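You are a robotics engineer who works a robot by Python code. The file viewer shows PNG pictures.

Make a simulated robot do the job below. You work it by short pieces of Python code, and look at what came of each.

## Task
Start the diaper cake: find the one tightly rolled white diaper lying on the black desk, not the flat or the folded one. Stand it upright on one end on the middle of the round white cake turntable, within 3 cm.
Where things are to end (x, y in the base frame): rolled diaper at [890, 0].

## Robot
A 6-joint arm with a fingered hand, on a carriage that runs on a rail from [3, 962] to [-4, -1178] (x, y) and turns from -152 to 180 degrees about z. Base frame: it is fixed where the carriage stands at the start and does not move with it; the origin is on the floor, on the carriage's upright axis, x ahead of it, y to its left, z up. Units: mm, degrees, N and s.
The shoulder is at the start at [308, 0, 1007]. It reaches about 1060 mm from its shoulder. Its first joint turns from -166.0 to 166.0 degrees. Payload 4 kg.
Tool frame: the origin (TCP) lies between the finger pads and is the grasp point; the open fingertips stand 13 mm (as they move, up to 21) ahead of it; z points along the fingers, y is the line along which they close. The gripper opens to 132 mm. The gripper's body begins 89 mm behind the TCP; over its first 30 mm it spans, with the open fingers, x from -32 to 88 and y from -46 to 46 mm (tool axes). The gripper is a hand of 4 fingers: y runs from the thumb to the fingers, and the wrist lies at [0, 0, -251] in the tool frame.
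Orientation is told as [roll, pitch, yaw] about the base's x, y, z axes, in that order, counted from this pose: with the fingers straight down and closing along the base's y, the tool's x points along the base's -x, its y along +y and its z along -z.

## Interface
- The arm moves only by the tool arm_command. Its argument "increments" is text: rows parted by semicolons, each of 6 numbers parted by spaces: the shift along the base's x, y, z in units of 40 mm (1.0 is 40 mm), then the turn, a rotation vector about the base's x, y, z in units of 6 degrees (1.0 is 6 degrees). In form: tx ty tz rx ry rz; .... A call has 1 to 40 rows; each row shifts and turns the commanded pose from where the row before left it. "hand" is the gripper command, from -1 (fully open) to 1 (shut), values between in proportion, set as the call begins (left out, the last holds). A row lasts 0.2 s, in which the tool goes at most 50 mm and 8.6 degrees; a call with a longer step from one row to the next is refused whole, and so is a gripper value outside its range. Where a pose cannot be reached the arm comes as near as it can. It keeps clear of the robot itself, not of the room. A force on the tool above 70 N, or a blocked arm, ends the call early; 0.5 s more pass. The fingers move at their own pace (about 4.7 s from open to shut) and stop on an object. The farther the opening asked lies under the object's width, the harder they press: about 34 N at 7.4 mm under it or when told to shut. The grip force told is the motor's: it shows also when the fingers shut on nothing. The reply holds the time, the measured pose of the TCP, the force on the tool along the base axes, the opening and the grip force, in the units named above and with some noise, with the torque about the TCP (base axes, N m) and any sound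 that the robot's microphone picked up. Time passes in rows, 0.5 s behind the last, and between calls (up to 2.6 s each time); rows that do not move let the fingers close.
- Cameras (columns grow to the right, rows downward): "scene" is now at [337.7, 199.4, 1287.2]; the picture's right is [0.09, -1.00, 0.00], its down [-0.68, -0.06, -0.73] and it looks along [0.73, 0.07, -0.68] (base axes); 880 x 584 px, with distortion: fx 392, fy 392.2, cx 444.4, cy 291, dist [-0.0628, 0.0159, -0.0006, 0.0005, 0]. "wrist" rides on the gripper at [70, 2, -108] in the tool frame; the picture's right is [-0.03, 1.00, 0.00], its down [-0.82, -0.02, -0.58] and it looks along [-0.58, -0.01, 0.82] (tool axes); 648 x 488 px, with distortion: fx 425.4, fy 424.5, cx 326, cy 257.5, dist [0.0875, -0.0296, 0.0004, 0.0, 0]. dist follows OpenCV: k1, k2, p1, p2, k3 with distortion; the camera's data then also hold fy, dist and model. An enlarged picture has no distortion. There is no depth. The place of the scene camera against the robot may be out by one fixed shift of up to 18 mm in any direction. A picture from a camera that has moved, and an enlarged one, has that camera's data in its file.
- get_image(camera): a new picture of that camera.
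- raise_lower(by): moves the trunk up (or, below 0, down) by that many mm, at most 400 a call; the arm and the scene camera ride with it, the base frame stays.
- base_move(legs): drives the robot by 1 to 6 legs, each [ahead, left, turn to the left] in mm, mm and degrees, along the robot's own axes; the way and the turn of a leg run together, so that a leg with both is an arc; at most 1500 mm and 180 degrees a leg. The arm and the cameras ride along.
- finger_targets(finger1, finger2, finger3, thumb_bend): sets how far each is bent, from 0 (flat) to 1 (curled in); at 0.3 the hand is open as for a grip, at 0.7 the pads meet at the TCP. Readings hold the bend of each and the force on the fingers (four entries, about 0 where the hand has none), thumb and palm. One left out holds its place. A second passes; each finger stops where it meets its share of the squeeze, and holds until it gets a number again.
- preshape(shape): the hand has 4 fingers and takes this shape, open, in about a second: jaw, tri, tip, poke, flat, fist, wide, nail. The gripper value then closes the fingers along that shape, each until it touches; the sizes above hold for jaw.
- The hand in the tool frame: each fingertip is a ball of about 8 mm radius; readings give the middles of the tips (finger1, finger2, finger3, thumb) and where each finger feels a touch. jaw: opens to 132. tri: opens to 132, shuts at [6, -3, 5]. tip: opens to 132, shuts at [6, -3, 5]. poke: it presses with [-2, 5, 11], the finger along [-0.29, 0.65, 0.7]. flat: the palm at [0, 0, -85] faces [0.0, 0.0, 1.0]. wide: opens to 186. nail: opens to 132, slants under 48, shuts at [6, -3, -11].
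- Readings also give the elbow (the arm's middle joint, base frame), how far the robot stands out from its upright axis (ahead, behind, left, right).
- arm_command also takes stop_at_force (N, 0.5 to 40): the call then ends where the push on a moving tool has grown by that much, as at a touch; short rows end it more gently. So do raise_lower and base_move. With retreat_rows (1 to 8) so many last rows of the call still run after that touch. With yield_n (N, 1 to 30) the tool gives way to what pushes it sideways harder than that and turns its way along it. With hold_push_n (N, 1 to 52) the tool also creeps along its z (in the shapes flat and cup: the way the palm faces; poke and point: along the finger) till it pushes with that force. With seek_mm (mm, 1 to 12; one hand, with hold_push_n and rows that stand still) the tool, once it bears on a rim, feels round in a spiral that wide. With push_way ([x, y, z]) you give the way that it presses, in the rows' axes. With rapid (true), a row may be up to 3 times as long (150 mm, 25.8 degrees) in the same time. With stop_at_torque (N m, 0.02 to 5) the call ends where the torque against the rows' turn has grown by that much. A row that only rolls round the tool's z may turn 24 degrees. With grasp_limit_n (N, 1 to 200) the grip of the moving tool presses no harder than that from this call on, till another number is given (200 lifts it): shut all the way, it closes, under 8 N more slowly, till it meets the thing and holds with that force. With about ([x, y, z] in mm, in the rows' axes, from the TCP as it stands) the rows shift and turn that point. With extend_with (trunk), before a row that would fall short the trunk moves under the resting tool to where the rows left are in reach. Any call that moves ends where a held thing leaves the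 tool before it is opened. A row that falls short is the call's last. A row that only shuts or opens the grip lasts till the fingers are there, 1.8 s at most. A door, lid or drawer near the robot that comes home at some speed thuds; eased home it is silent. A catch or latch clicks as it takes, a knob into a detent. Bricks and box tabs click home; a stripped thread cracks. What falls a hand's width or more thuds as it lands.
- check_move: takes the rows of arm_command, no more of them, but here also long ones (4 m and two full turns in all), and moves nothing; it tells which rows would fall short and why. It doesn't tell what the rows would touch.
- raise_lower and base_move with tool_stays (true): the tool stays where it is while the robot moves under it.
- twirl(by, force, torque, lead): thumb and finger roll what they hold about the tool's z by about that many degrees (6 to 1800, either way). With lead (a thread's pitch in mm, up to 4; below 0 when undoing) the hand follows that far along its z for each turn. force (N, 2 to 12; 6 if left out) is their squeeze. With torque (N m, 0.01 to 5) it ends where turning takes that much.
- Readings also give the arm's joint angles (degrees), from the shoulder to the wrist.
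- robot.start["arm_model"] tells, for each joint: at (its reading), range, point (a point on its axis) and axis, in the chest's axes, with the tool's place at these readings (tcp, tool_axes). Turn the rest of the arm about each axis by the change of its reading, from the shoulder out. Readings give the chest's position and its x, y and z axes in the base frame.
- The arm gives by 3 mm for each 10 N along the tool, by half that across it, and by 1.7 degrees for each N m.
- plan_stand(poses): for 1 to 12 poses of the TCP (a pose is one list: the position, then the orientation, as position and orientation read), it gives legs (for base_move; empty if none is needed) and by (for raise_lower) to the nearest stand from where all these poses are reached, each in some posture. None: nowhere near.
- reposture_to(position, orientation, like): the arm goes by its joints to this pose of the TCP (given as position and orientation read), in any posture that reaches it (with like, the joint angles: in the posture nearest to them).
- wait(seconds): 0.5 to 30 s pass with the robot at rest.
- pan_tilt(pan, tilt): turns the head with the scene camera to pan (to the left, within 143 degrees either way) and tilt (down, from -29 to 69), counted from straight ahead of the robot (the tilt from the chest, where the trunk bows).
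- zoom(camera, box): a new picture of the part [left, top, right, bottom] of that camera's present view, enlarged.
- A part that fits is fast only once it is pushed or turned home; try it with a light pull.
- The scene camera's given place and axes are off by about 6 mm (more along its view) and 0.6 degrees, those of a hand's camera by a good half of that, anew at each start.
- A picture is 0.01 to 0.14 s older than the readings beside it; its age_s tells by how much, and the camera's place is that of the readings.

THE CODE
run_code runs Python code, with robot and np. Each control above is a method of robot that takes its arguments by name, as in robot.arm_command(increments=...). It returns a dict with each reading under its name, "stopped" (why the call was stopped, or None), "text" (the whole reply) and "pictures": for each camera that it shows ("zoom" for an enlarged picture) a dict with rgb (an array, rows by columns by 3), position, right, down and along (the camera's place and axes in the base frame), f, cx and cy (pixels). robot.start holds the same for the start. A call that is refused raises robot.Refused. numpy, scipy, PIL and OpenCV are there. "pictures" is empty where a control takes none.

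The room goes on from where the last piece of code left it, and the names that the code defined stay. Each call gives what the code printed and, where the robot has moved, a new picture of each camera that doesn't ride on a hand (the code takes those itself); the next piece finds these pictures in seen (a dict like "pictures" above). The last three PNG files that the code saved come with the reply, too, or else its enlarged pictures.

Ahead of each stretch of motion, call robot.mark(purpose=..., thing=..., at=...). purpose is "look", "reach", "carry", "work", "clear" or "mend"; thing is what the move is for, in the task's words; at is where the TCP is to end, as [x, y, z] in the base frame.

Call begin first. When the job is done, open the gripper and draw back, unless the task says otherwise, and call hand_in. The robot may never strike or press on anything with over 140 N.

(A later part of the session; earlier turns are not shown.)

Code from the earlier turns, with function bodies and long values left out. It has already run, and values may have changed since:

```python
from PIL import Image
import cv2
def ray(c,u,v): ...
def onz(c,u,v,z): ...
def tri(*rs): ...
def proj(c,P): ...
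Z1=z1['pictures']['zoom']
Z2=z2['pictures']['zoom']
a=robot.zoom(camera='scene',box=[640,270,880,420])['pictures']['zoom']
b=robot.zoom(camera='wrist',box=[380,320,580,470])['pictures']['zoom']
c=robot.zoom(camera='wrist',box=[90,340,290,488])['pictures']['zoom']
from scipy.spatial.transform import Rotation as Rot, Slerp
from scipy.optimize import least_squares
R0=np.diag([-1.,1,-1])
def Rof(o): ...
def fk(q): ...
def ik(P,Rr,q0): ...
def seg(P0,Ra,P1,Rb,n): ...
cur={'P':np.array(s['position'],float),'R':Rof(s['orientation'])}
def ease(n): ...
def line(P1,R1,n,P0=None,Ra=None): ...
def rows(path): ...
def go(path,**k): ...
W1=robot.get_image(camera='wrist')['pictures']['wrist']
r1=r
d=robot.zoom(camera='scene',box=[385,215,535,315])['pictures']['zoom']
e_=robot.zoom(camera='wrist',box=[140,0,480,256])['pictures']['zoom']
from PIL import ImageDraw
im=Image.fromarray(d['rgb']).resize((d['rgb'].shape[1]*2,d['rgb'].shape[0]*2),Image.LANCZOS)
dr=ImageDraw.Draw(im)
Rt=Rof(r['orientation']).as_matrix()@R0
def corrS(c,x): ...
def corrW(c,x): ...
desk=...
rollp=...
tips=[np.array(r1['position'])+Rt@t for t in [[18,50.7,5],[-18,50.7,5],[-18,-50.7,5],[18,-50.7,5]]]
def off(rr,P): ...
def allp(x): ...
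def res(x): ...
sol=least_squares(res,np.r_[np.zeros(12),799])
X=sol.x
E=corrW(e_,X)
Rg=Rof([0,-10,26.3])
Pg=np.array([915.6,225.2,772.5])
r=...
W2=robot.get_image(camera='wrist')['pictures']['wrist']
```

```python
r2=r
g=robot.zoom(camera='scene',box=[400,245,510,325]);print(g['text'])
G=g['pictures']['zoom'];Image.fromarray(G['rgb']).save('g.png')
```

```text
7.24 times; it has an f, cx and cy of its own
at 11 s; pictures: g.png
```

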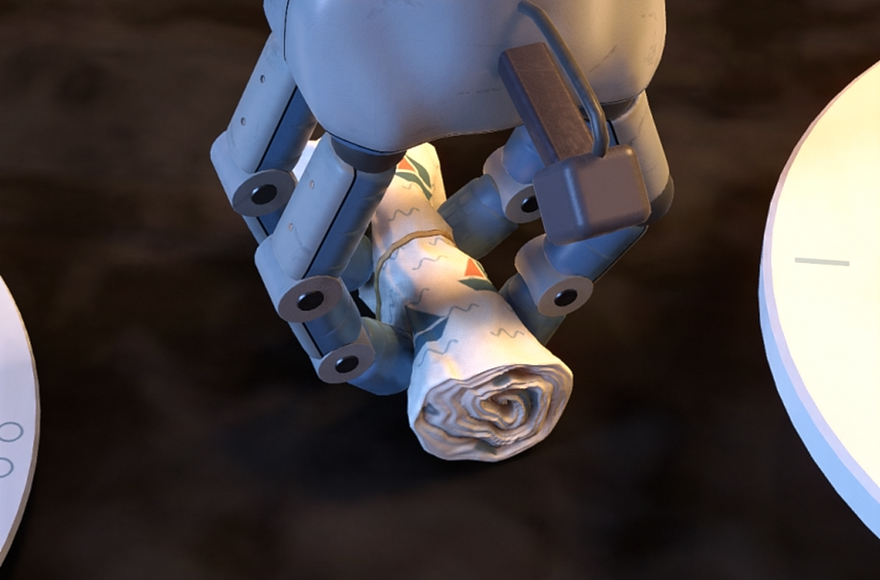

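```python
Rp=Rof([0,80.2,90]);Pp=np.array([890,4.4,870.])
robot.mark(purpose='carry',thing='rolled diaper',at=Pp.tolist())
r=go(line(Pg+[0,0,60],Rg,5))
W3=robot.get_image(camera='wrist')['pictures']['wrist']
Image.fromarray(W3['rgb']).resize((1296,976),Image.LANCZOS).save('w3.png')
def bez(Ps,R1,n):
    Ps=[cur['P']]+[np.array(p_,float) for p_ in Ps];sl=Slerp([0,1],Rot.concatenate([cur['R'],R1]))
    return [((1-u)**3*Ps[0]+3*u*(1-u)**2*Ps[1]+3*u*u*(1-u)*Ps[2]+u**3*Ps[3],sl(min(u,1))) for u in ease(n)]
path=bez([[914,215,925],[892,40,945],Pp+[0,0,24]],Rp,22)
print(robot.check_move(increments=rows(path))['text'])
print([p_[0].round().tolist() for p_ in path])
```

```text
time_s: 12.5
position: [913.3, 226.2, 833.1]
orientation: [-0.1, -9.8, 26.5]
force: [0.4, -0.3, -0.3]
moment: [-0.01, 0.01, 0.01]
opening: 21.8
grip_force: 11.9
shape: jaw
bend: [0.65, 0.65, 0.65, 0.64]
finger forces: [0.1, 0.0, 0.0, 0.0, 0.0, 0.0]
fingertips: [[18.2, 17.2, 3.4], [-17.9, 16.6, 4.1], [-18.0, -17.3, 5.0], [18.9, -16.8, 3.4]]
joint angles: [-20.1, 39.8, 0.0, 93.0, 1.7, 37.4, -97.6]
elbow: [593.0, 102.7, 1306.7]
joints allow a turn about the tool's z of: [270.0, -70.0]
trunk travel left (down, up): [-322.0, 307.0]
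robot x, y, heading: [1.5, -1.9, -0.0]
stands out: [960.0, 300.0, 1192.0, 1409.0]
chest position: [308.5, 0.2, 1005.9]
chest axes: [[1.0, 0.0, -0.0001], [0.0, 1.0, 0.0], [0.0001, 0.0, 1.0]]
head pan, tilt: [5.4, 43.1]
every row is in reach
fingertips at the last pose, as now bent (base frame): [[872.0, -3.0, 912.0], [872.0, 4.0, 876.0], [906.0, 3.0, 876.0], [906.0, -3.0, 912.0]]
[[916.0, 225.0, 834.0], [915.0, 224.0, 838.0], [915.0, 223.0, 845.0], [915.0, 220.0, 853.0], [914.0, 215.0, 863.0], [913.0, 207.0, 874.0], [912.0, 196.0, 885.0], [910.0, 182.0, 895.0], [908.0, 165.0, 904.0], [905.0, 145.0, 912.0], [903.0, 124.0, 917.0], [900.0, 103.0, 920.0], [898.0, 83.0, 921.0], [896.0, 64.0, 920.0], [894.0, 47.0, 918.0], [893.0, 34.0, 914.0], [892.0, 23.0, 910.0], [891.0, 15.0, 905.0], [890.0, 10.0, 900.0], [890.0, 7.0, 897.0], [890.0, 5.0, 895.0], [890.0, 4.0, 894.0]]
at 13 s; pictures: scene, w3.png
```

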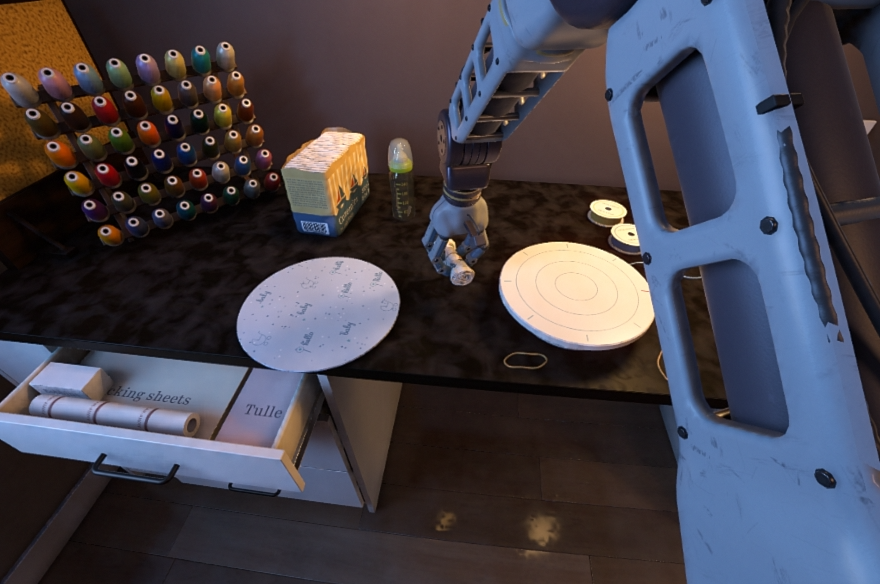

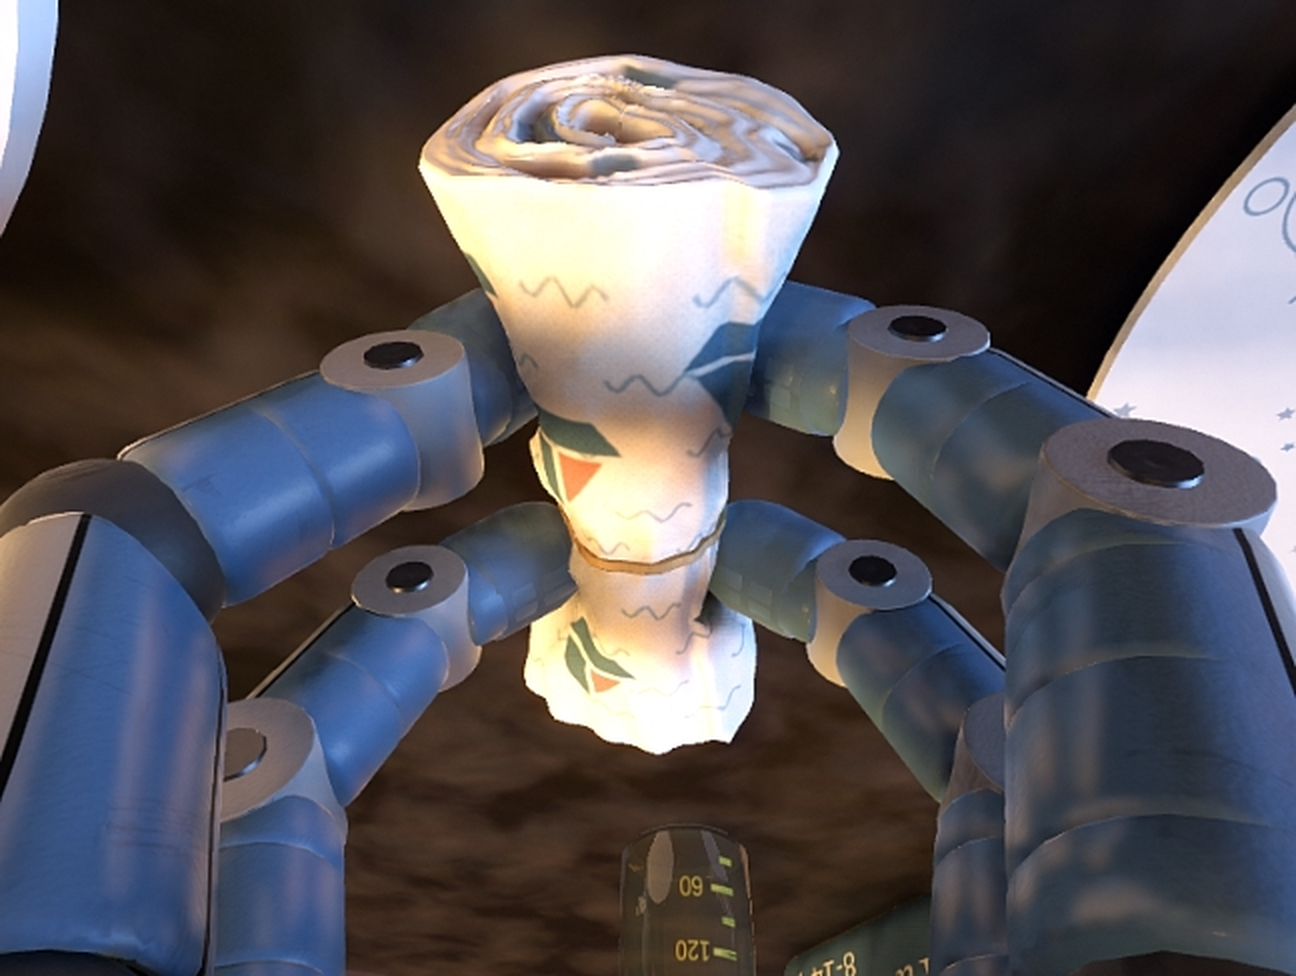

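```python
r=go(path);r4=r
W4=robot.get_image(camera='wrist')['pictures']['wrist']
Image.fromarray(W4['rgb']).resize((1296,976),Image.LANCZOS).save('w4.png')
H=robot.zoom(camera='scene',box=[510,210,660,310])['pictures']['zoom']
Image.fromarray(H['rgb']).resize((1760,1160),Image.LANCZOS).save('h.png')
```

```text
time_s: 17.2
position: [888.7, 3.5, 894.1]
orientation: [0.4, 80.1, 90.5]
force: [-0.4, -1.0, -0.1]
moment: [0.01, -0.01, -0.01]
opening: 21.4
grip_force: 11.8
shape: jaw
bend: [0.65, 0.65, 0.65, 0.64]
finger forces: [0.0, 0.1, 0.0, 0.0, 0.0, 0.0]
fingertips: [[18.2, 17.2, 3.4], [-17.6, 16.6, 4.1], [-18.0, -17.3, 5.0], [18.9, -16.8, 3.4]]
joint angles: [-23.4, 55.8, 0.0, 87.0, -65.3, 95.7, -124.0]
elbow: [649.8, 148.3, 1211.8]
joints allow a turn about the tool's z of: [290.0, -40.0]
trunk travel left (down, up): [-322.0, 307.0]
robot x, y, heading: [1.5, -1.9, -0.0]
stands out: [948.0, 300.0, 1192.0, 1409.0]
chest position: [308.4, 0.2, 1005.9]
chest axes: [[1.0, 0.0, 0.0], [0.0, 1.0, 0.0], [0.0, 0.0, 1.0]]
head pan, tilt: [5.4, 43.1]
at 17 s; pictures: scene, w4.png, h.png
```

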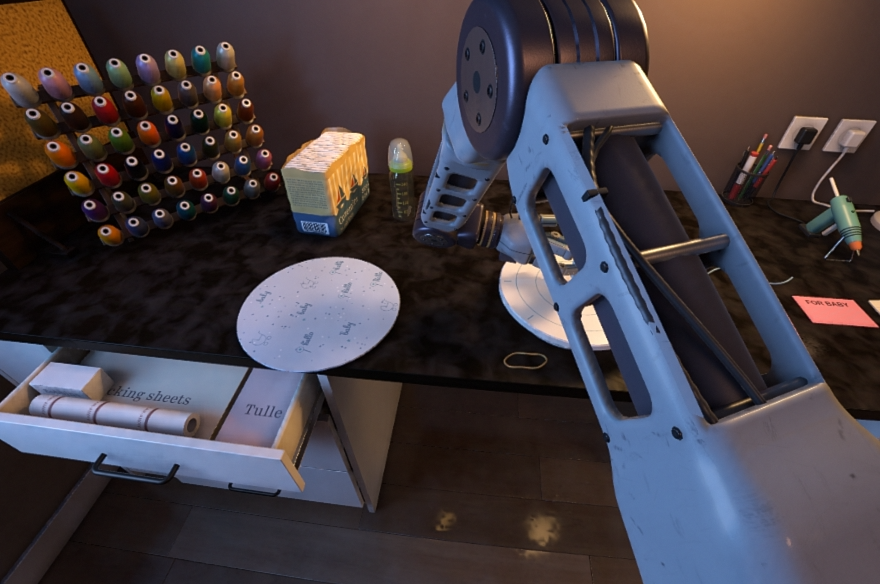

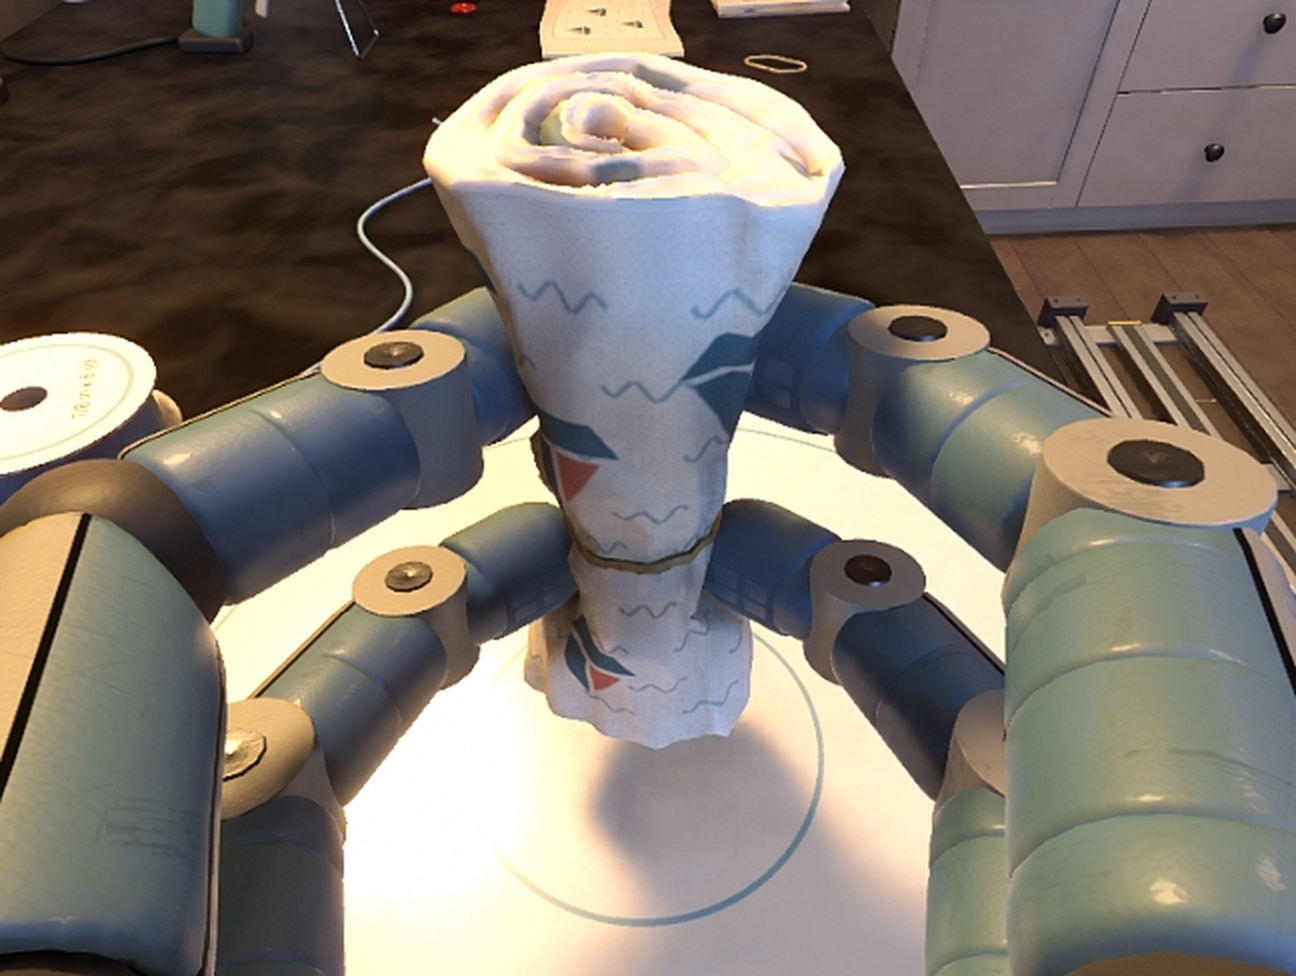

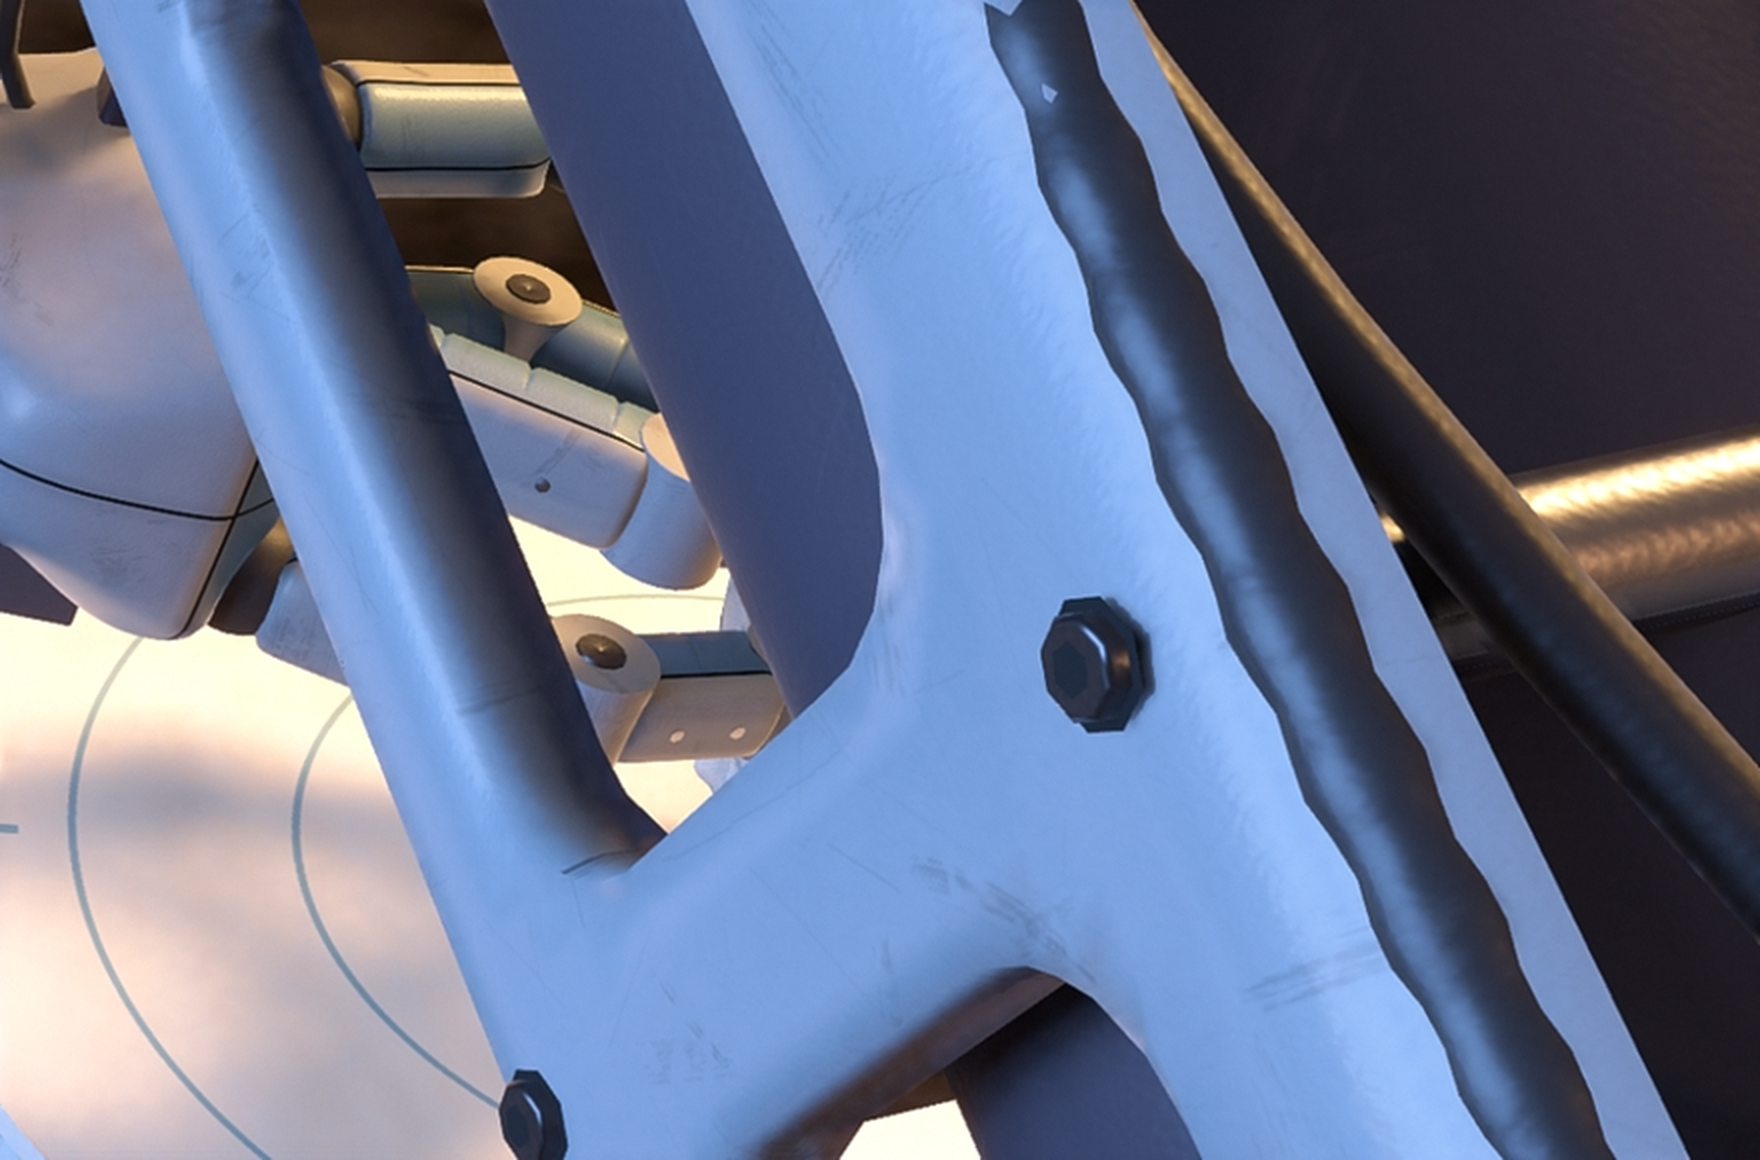

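```python
def circ(P):
    P=np.array(P)[:,:2];A=np.c_[2*P,np.ones(len(P))];k=np.linalg.lstsq(A,(P**2).sum(1),rcond=None)[0];return k[:2].round(1),np.sqrt(k[2]+k[:2]@k[:2]).round(2)
C4=corrW(W4,X)
ring=[(760,636),(800,682),(821,760),(800,840),(740,899),(645,922),(560,900),(505,862)]
for z in (805,810,813,816,820):
    print(z,circ([onz(C4,u/2,v/2,z) for u,v in ring]),circ([onz(corrS(Z2,X),*q_,z) for q_ in [(318,243),(480,270),(380,204),(420,310)]]))
# roll ends, by known width
for nm,l,rr,zs in (('top',(424,160),(845,163),(936,940,944)),('bottom',(524,675),(752,675),(832,836,840))):
    for z in zs:
        A=onz(C4,l[0]/2,l[1]/2,z);B=onz(C4,rr[0]/2,rr[1]/2,z);print(nm,z,((A+B)/2).round(1),np.linalg.norm(A-B).round(1))
T2=Rof(r2['orientation']).as_matrix();T4=Rof(r4['orientation']).as_matrix()
for P in ([871.2,203.3,770],[965.1,249.6,770],[961.5,251.4,789.5],[954.9,262.7,788],[865.3,212.3,786.6]):
    Q=T4@T2.T@(np.array(P)-r2['position'])+r4['position'];print(Q.round(1),(proj(C4,Q)*2).round())
```

```text
805 (array([890.2,  -2.2]), np.float64(39.23)) (array([899.5,  -4. ]), np.float64(38.47))
810 (array([8.9e+02, 8.0e-01]), np.float64(38.09)) (array([893.8,  -2. ]), np.float64(38.07))
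813 (array([889.9,   2.5]), np.float64(37.41)) (array([ 8.903e+02, -8.000e-01]), np.float64(37.83))
816 (array([889.8,   4.3]), np.float64(36.73)) (array([8.869e+02, 5.000e-01]), np.float64(37.59))
820 (array([889.7,   6.6]), np.float64(35.82)) (array([882.3,   2.1]), np.float64(37.27))
top 936 [8.882e+02 3.000e-01 9.360e+02] 48.2
top 940 [887.9   9.8 940. ] 43.5
top 944 [887.6  19.2 944. ] 38.9
bottom 832 [ 8.911e+02 -4.000e-01  8.320e+02] 46.2
bottom 836 [891.    2.3 836. ] 44.9
bottom 840 [890.8   5.  840. ] 43.6
[888.   -1.  941.1] [632. 111.]
[ 8.883e+02 -8.000e-01  8.364e+02] [651. 660.]
[885.1  18.7 838.9] [669. 742.]
[872.1  17.2 839.7] [741. 731.]
[877.3  15.6 942.4] [739. 161.]
at 17 s; pictures: none, as the robot has not moved
```

```python
Rp2=Rot.from_rotvec([0,np.radians(1.0),0])*Rp
Pp=np.array([890.5,4.4,868.3])
robot.mark(purpose='carry',thing='rolled diaper',at=Pp.tolist())
r=go(line(Pp,Rp2,7)+[(Pp,Rp2)]*2,stop_at_force=2.5);r5=r
W5=robot.get_image(camera='wrist')['pictures']['wrist']
Image.fromarray(W5['rgb']).resize((1296,976),Image.LANCZOS).save('w5.png')
K=robot.zoom(camera='wrist',box=[220,280,430,438])['pictures']['zoom']
Image.fromarray(K['rgb']).resize((1296,976),Image.LANCZOS).save('k.png')
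```

```text
time_s: 19.2
position: [889.9, 4.1, 870.4]
orientation: [6.1, 80.1, 96.1]
force: [0.7, 0.0, 1.1]
mean force: [-0.09, -0.19, 0.65]
moment: [0.0, 0.0, 0.01]
opening: 21.4
grip_force: 11.8
shape: jaw
bend: [0.65, 0.65, 0.65, 0.64]
finger forces: [0.1, 0.0, 0.0, 0.0, 0.0, 0.0]
fingertips: [[18.2, 17.2, 3.4], [-17.6, 16.6, 4.1], [-18.0, -17.3, 5.0], [18.9, -16.8, 3.4]]
joint angles: [-23.4, 58.5, 0.0, 85.8, -65.1, 95.2, -123.6]
elbow: [659.3, 150.4, 1193.1]
joints allow a turn about the tool's z of: [290.0, -40.0]
trunk travel left (down, up): [-322.0, 307.0]
robot x, y, heading: [1.5, -1.9, -0.0]
stands out: [950.0, 300.0, 1192.0, 1409.0]
chest position: [308.4, 0.2, 1005.9]
chest axes: [[1.0, 0.0, 0.0], [0.0, 1.0, 0.0], [0.0, 0.0, 1.0]]
head pan, tilt: [5.4, 43.1]
at 19 s; pictures: scene, w5.png, k.png
```

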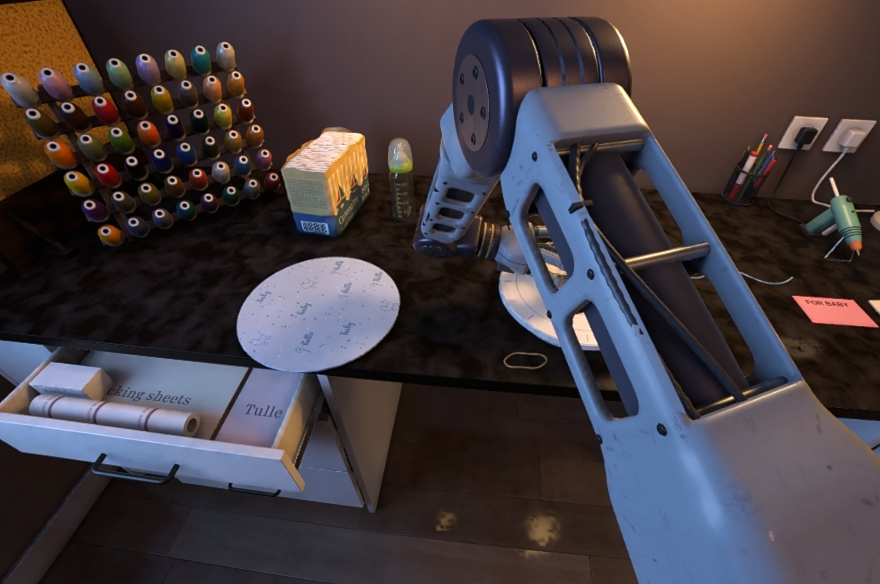

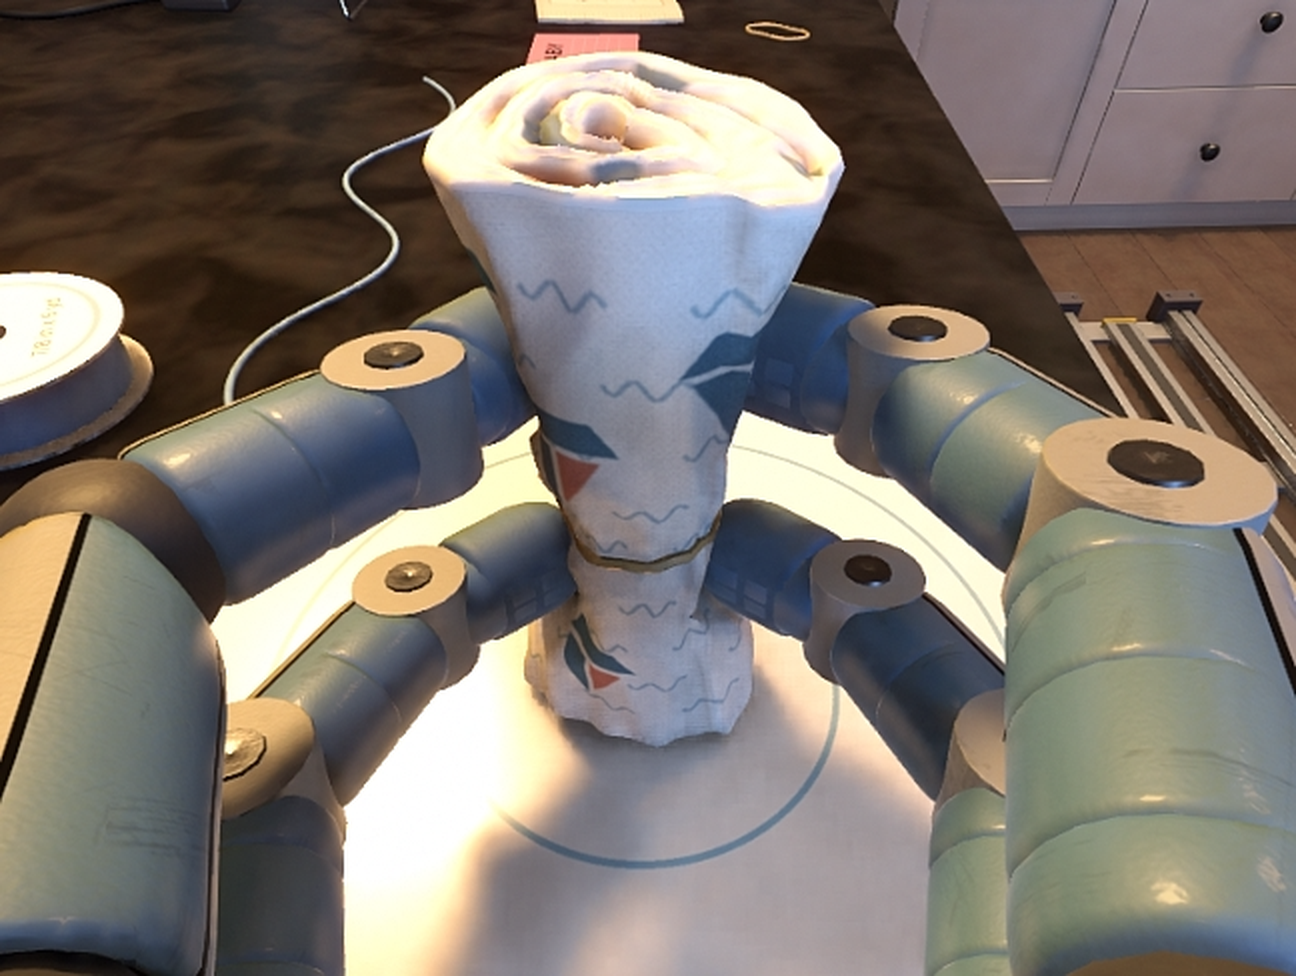

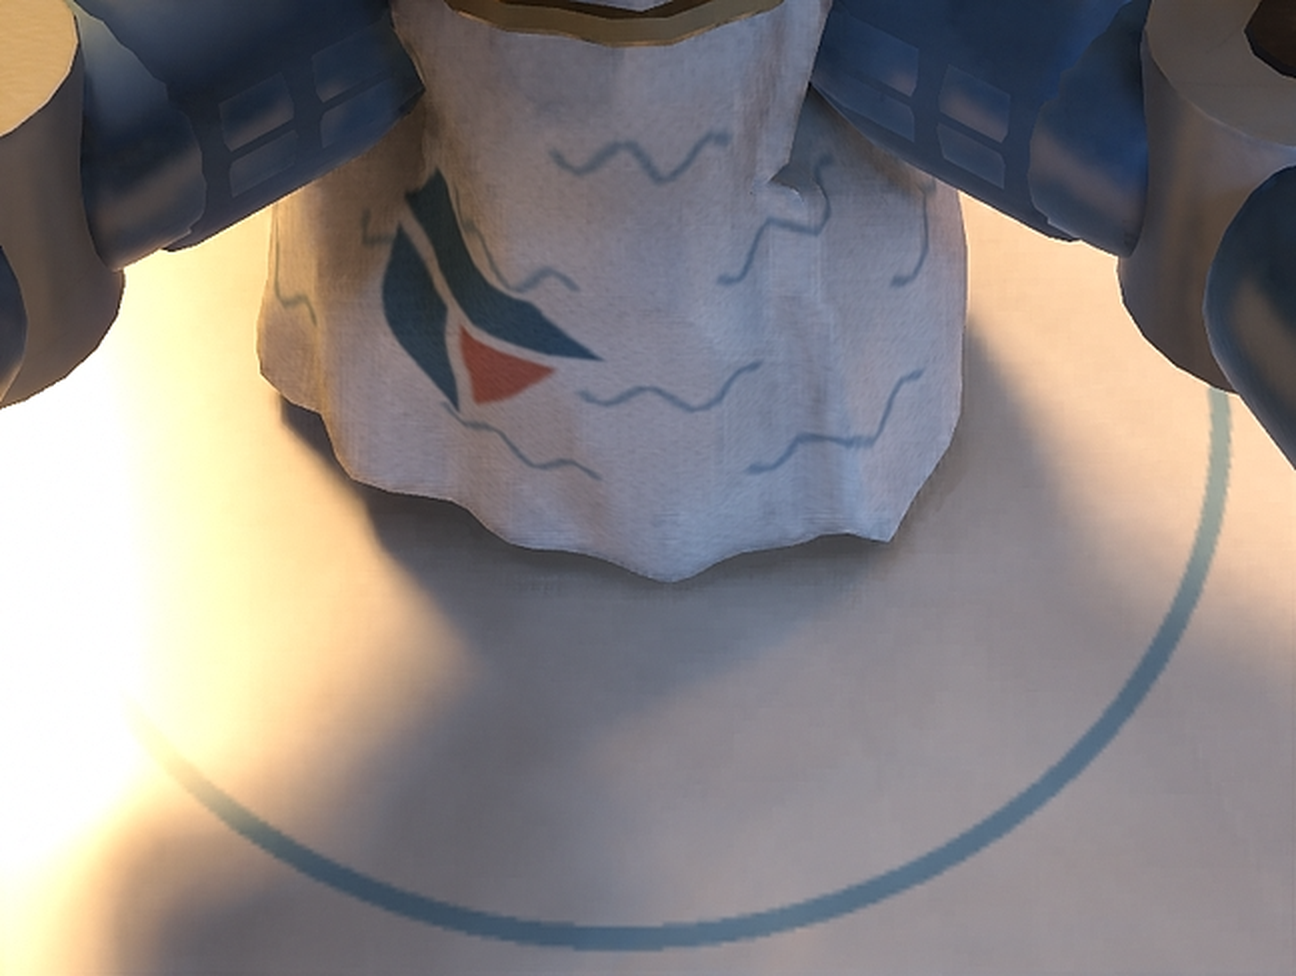

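```python
robot.mark(purpose='clear',thing='rolled diaper',at=Pp.tolist())
r=go([(Pp,Rp2)]*2,hand=-0.05)
W6=robot.get_image(camera='wrist')['pictures']['wrist']
Image.fromarray(W6['rgb']).resize((1296,976),Image.LANCZOS).save('w6.png')
```

```text
time_s: 20.4
position: [889.8, 4.0, 870.2]
orientation: [6.3, 80.0, 96.2]
force: [0.1, 0.5, -0.5]
mean force: [-0.29, 0.09, 0.24]
moment: [0.05, -0.01, 0.0]
opening: 70.0
grip_force: 0.1
shape: jaw
bend: [0.49, 0.49, 0.49, 0.49]
finger forces: [0.0, 0.0, 0.0, 0.0, 0.0, 0.0]
fingertips: [[17.6, 43.4, 4.9], [-18.2, 42.7, 5.2], [-17.3, -43.5, 6.1], [17.4, -42.8, 4.8]]
joint angles: [-23.4, 58.5, 0.0, 85.8, -65.1, 95.2, -123.6]
elbow: [659.3, 150.4, 1193.1]
joints allow a turn about the tool's z of: [290.0, -40.0]
trunk travel left (down, up): [-322.0, 307.0]
robot x, y, heading: [1.5, -1.9, -0.0]
stands out: [962.0, 300.0, 1192.0, 1409.0]
chest position: [308.4, 0.2, 1005.9]
chest axes: [[1.0, 0.0, 0.0], [0.0, 1.0, 0.0], [0.0, 0.0, 1.0]]
head pan, tilt: [5.4, 43.1]
at 20 s; pictures: scene, w6.png
```

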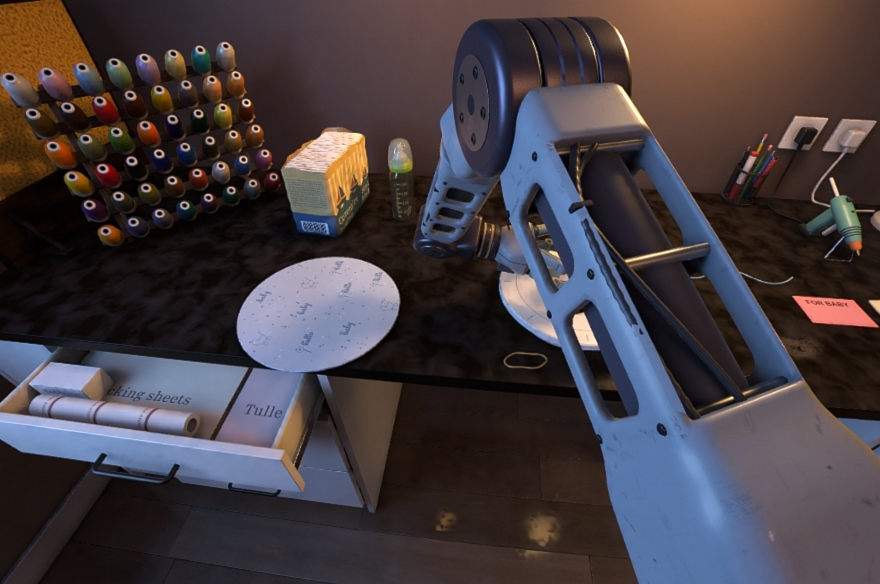

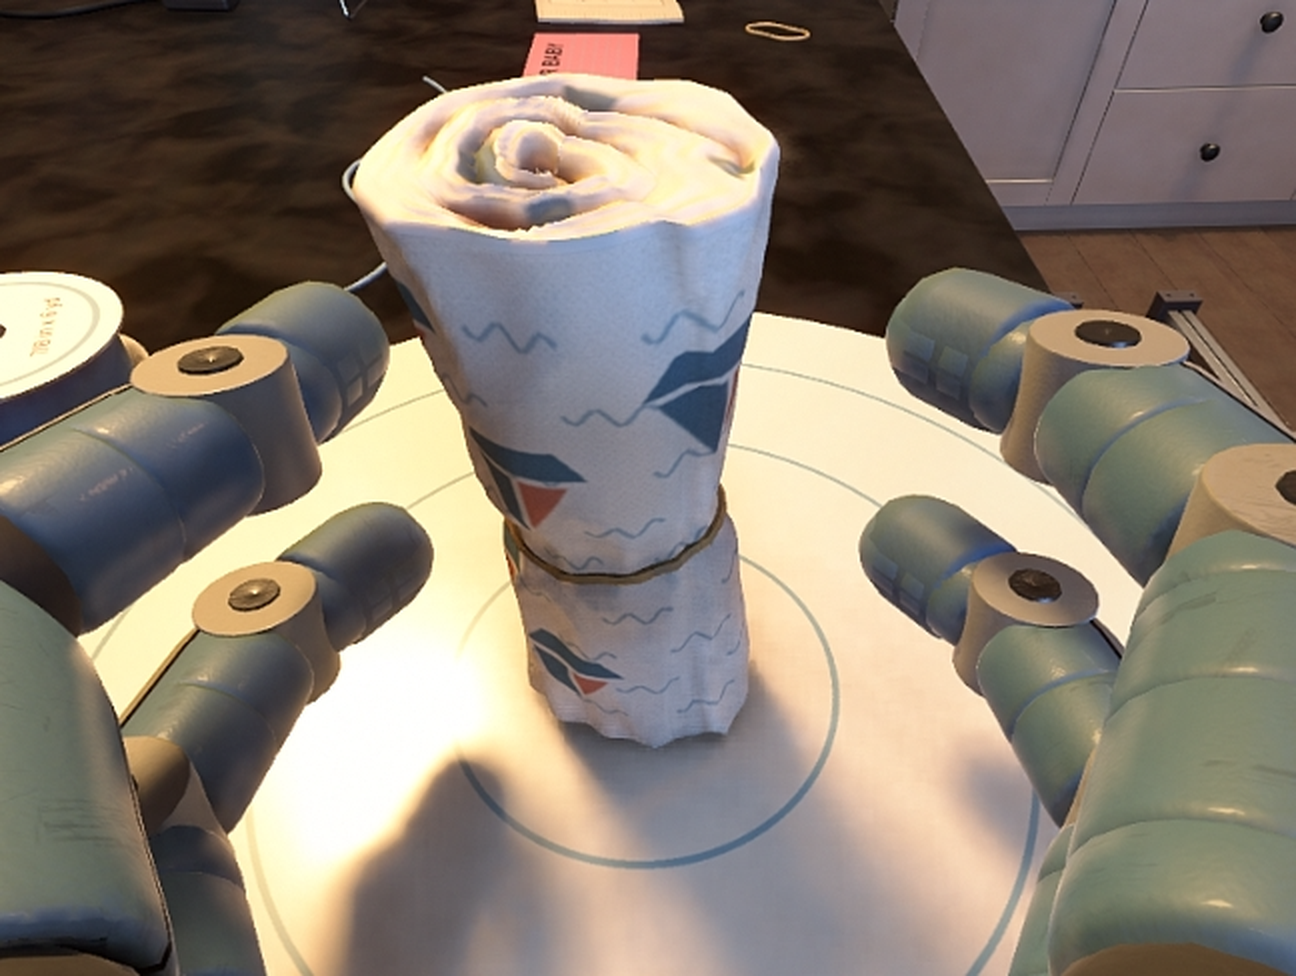

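```python
r=robot.wait(seconds=0.6);print(r['time_s'])
W7=robot.get_image(camera='wrist')['pictures']['wrist']
Image.fromarray(W7['rgb']).resize((1296,976),Image.LANCZOS).save('w7.png')
Pend=np.array([860,150,990.])
pathb=bez([[890.5,75,882],[880,120,930],Pend],Rp2,13)
print(robot.check_move(increments=rows(pathb))['text'])
q=np.array(r['joint angles'])
for P,Rr in pathb[2::2]:
    q,e=ik(P,Rr,q);print(P.round(),q.round(),fk(q)[2][5].round(),fk(q)[2][3].round())
```

```text
21.0
every row is in reach
fingertips at the last pose, as now bent (base frame): [[816.0, 141.0, 1008.0], [816.0, 148.0, 973.0], [902.0, 147.0, 971.0], [902.0, 142.0, 1006.0]]
[890.  30. 875.] [ -25.   59.   -0.   83.  -64.   97. -125.] [891. 277. 918.] [ 655.  165. 1191.]
[887.  65. 892.] [ -28.   59.    0.   81.  -62.  100. -127.] [888. 313. 934.] [ 645.  182. 1193.]
[881. 101. 920.] [ -31.   57.    0.   78.  -60.  104. -129.] [882. 348. 962.] [ 631.  197. 1202.]
[872. 128. 953.] [ -34.   55.    0.   77.  -59.  107. -131.] [872. 376. 996.] [ 617.  206. 1216.]
[863. 145. 980.] [ -35.   53.    0.   76.  -59.  110. -133.] [ 864.  392. 1023.] [ 605.  210. 1229.]
[860. 150. 990.] [ -36.   52.   -0.   76.  -58.  110. -134.] [ 861.  398. 1033.] [ 601.  211. 1233.]
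at 21 s; pictures: scene, w7.png
```

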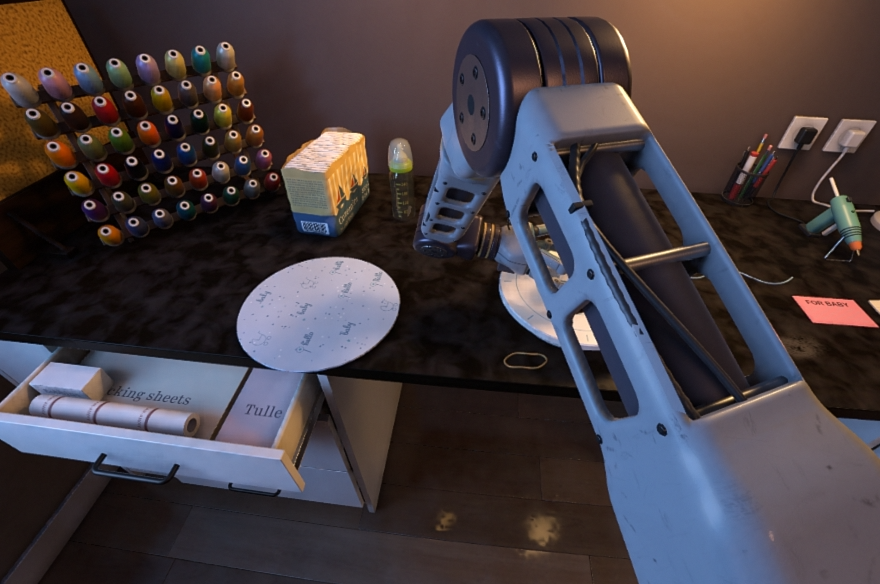

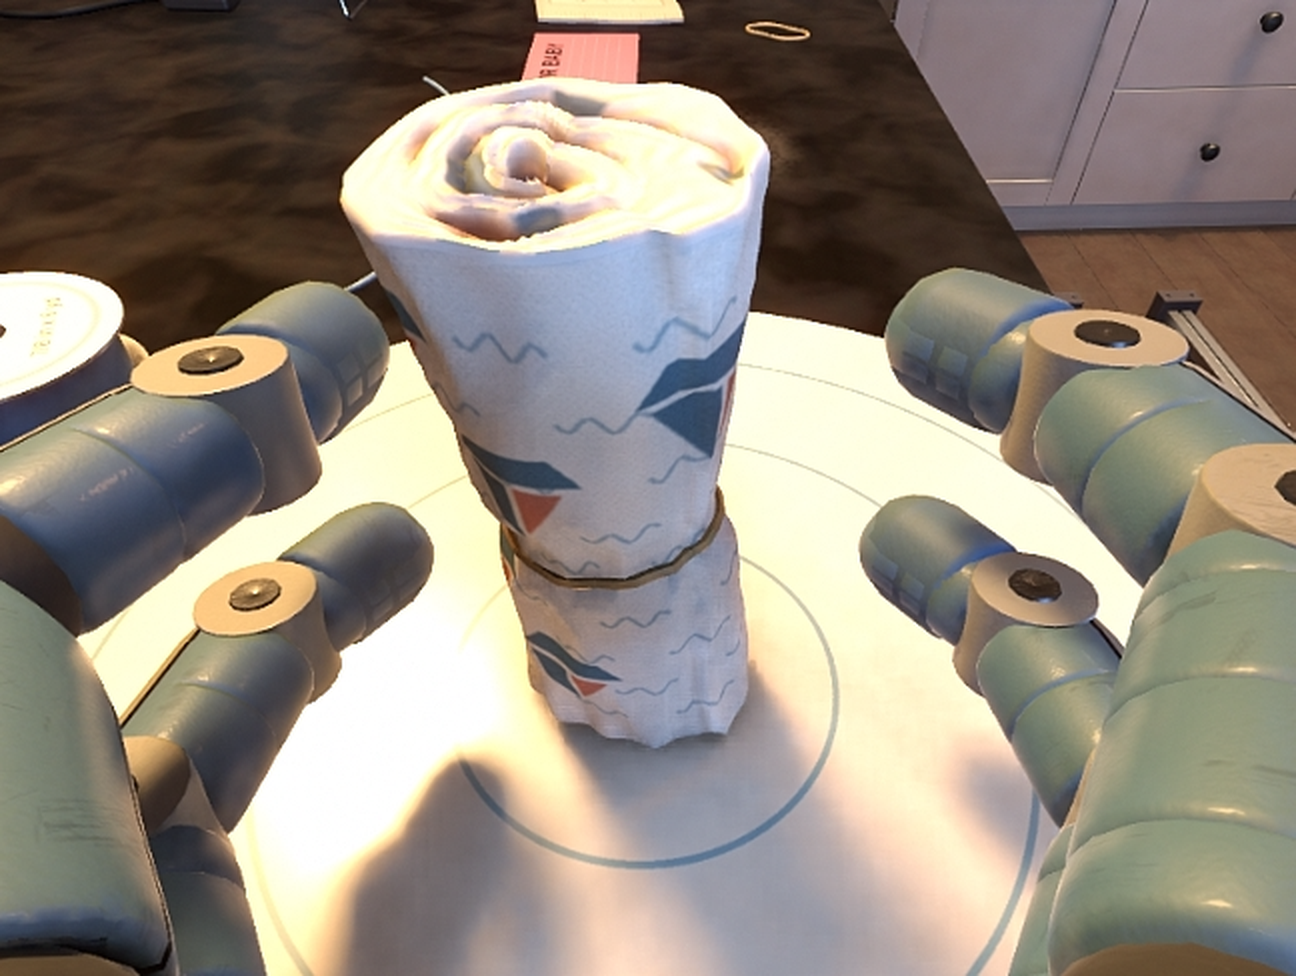

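```python
def shift(A,B):
    g1=cv2.cvtColor(A['rgb'],cv2.COLOR_RGB2GRAY);g2=cv2.cvtColor(B['rgb'],cv2.COLOR_RGB2GRAY)
    p0=np.array([[[260,82]],[[250,174]],[[322,205]],[[288,243]]],np.float32)
    p1,_,_=cv2.calcOpticalFlowPyrLK(g1,g2,p0,None,winSize=(31,31));return (p1-p0)[:,0].round(1).tolist()
for i in range(2):
    r=robot.wait(seconds=0.7)
    W8=robot.get_image(camera='wrist')['pictures']['wrist'];print(r['time_s'],shift(W7,W8))
Image.fromarray(W8['rgb']).resize((1296,976),Image.LANCZOS).save('w8.png')
```

```text
21.7 [[-5.099999904632568, 3.200000047683716], [-4.099999904632568, 4.199999809265137], [-3.299999952316284, 3.200000047683716], [-2.0, 3.299999952316284]]
22.4 [[-9.0, 5.599999904632568], [-0.6000000238418579, 0.800000011920929], [-5.900000095367432, 5.900000095367432], [-3.0, 5.900000095367432]]
at 22 s; pictures: scene, w8.png
```

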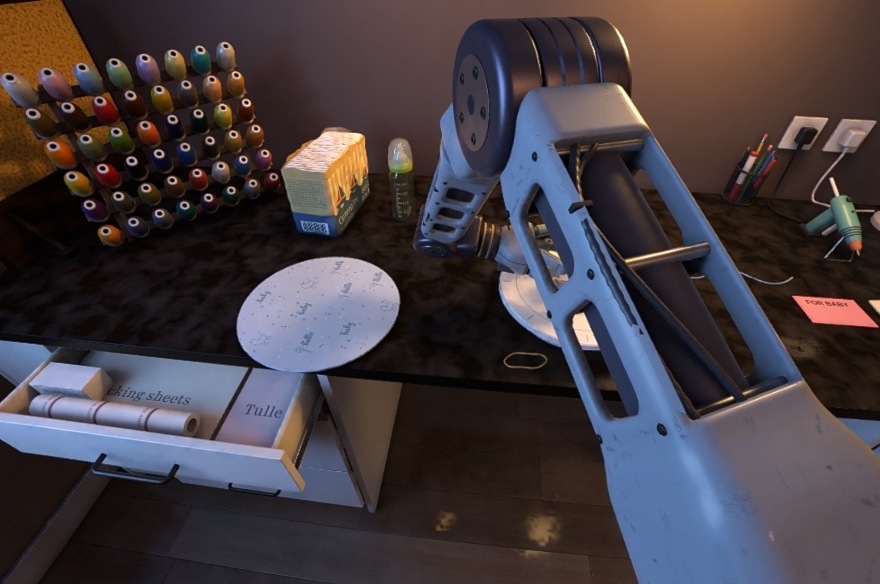

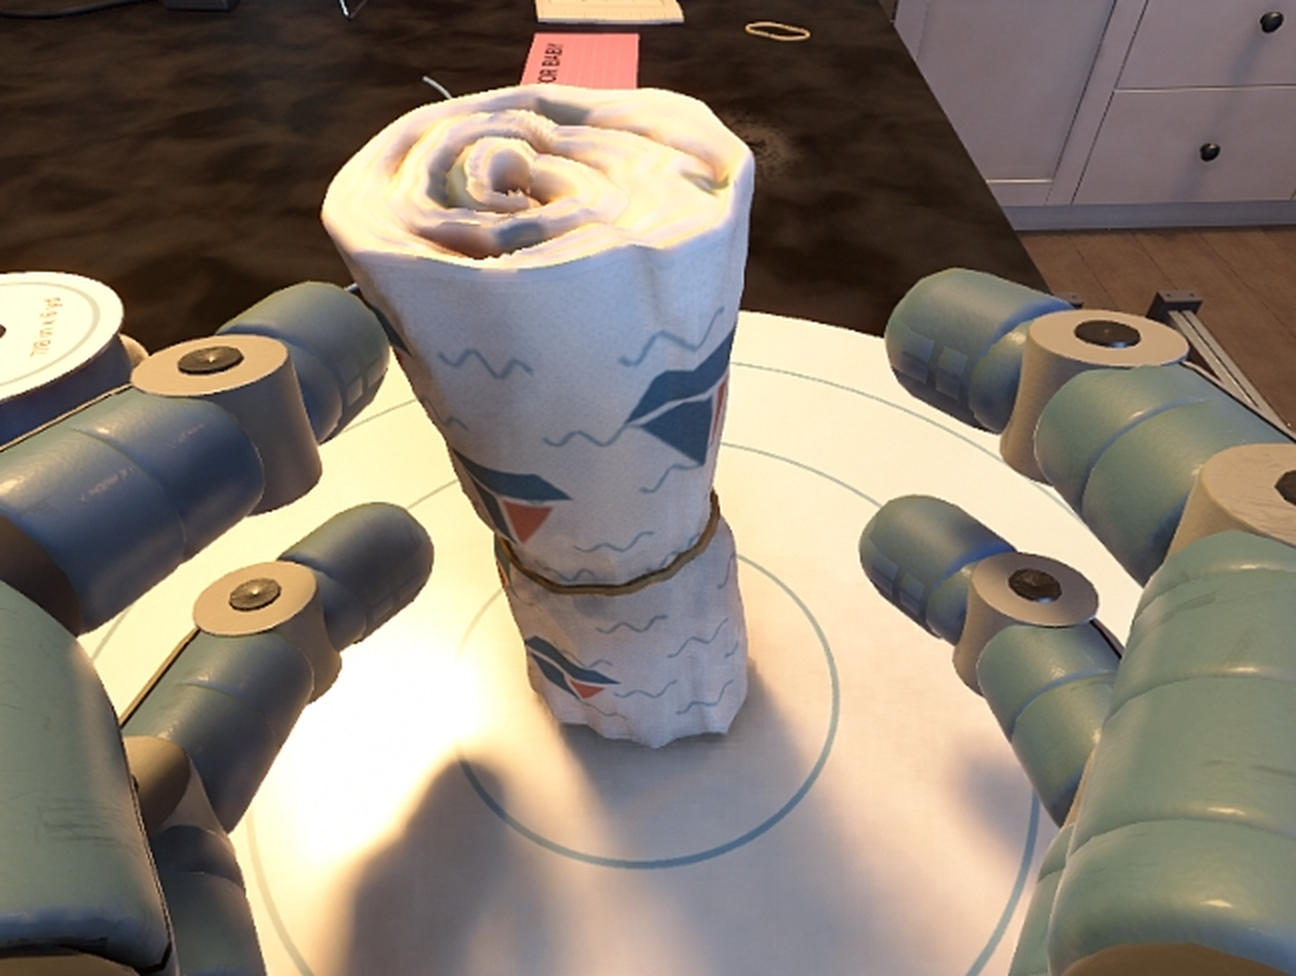

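```python
def track(A,B,p0):
    g1=cv2.cvtColor(A['rgb'],cv2.COLOR_RGB2GRAY);g2=cv2.cvtColor(B['rgb'],cv2.COLOR_RGB2GRAY)
    p1,_,_=cv2.calcOpticalFlowPyrLK(g1,g2,p0,None,winSize=(31,31));return p1
pt=np.array([[[251,87]],[[316,211]],[[284,248]]],np.float32);prev=W8
for i in range(3):
    r=robot.wait(seconds=1.0)
    W9=robot.get_image(camera='wrist')['pictures']['wrist'];p1=track(prev,W9,pt);print(r['time_s'],(p1-pt)[:,0].astype(float).round(1).tolist());pt=p1;prev=W9
Image.fromarray(W9['rgb']).resize((1296,976),Image.LANCZOS).save('w9.png')
```

```text
23.4 [[-1.4, 0.9], [-0.8, 0.9], [-0.6, 0.9]]
24.4 [[0.0, -0.0], [-0.0, -0.0], [0.0, -0.0]]
25.4 [[0.1, 0.1], [0.2, -0.1], [-0.4, -0.1]]
at 25 s; pictures: scene, w9.png
```

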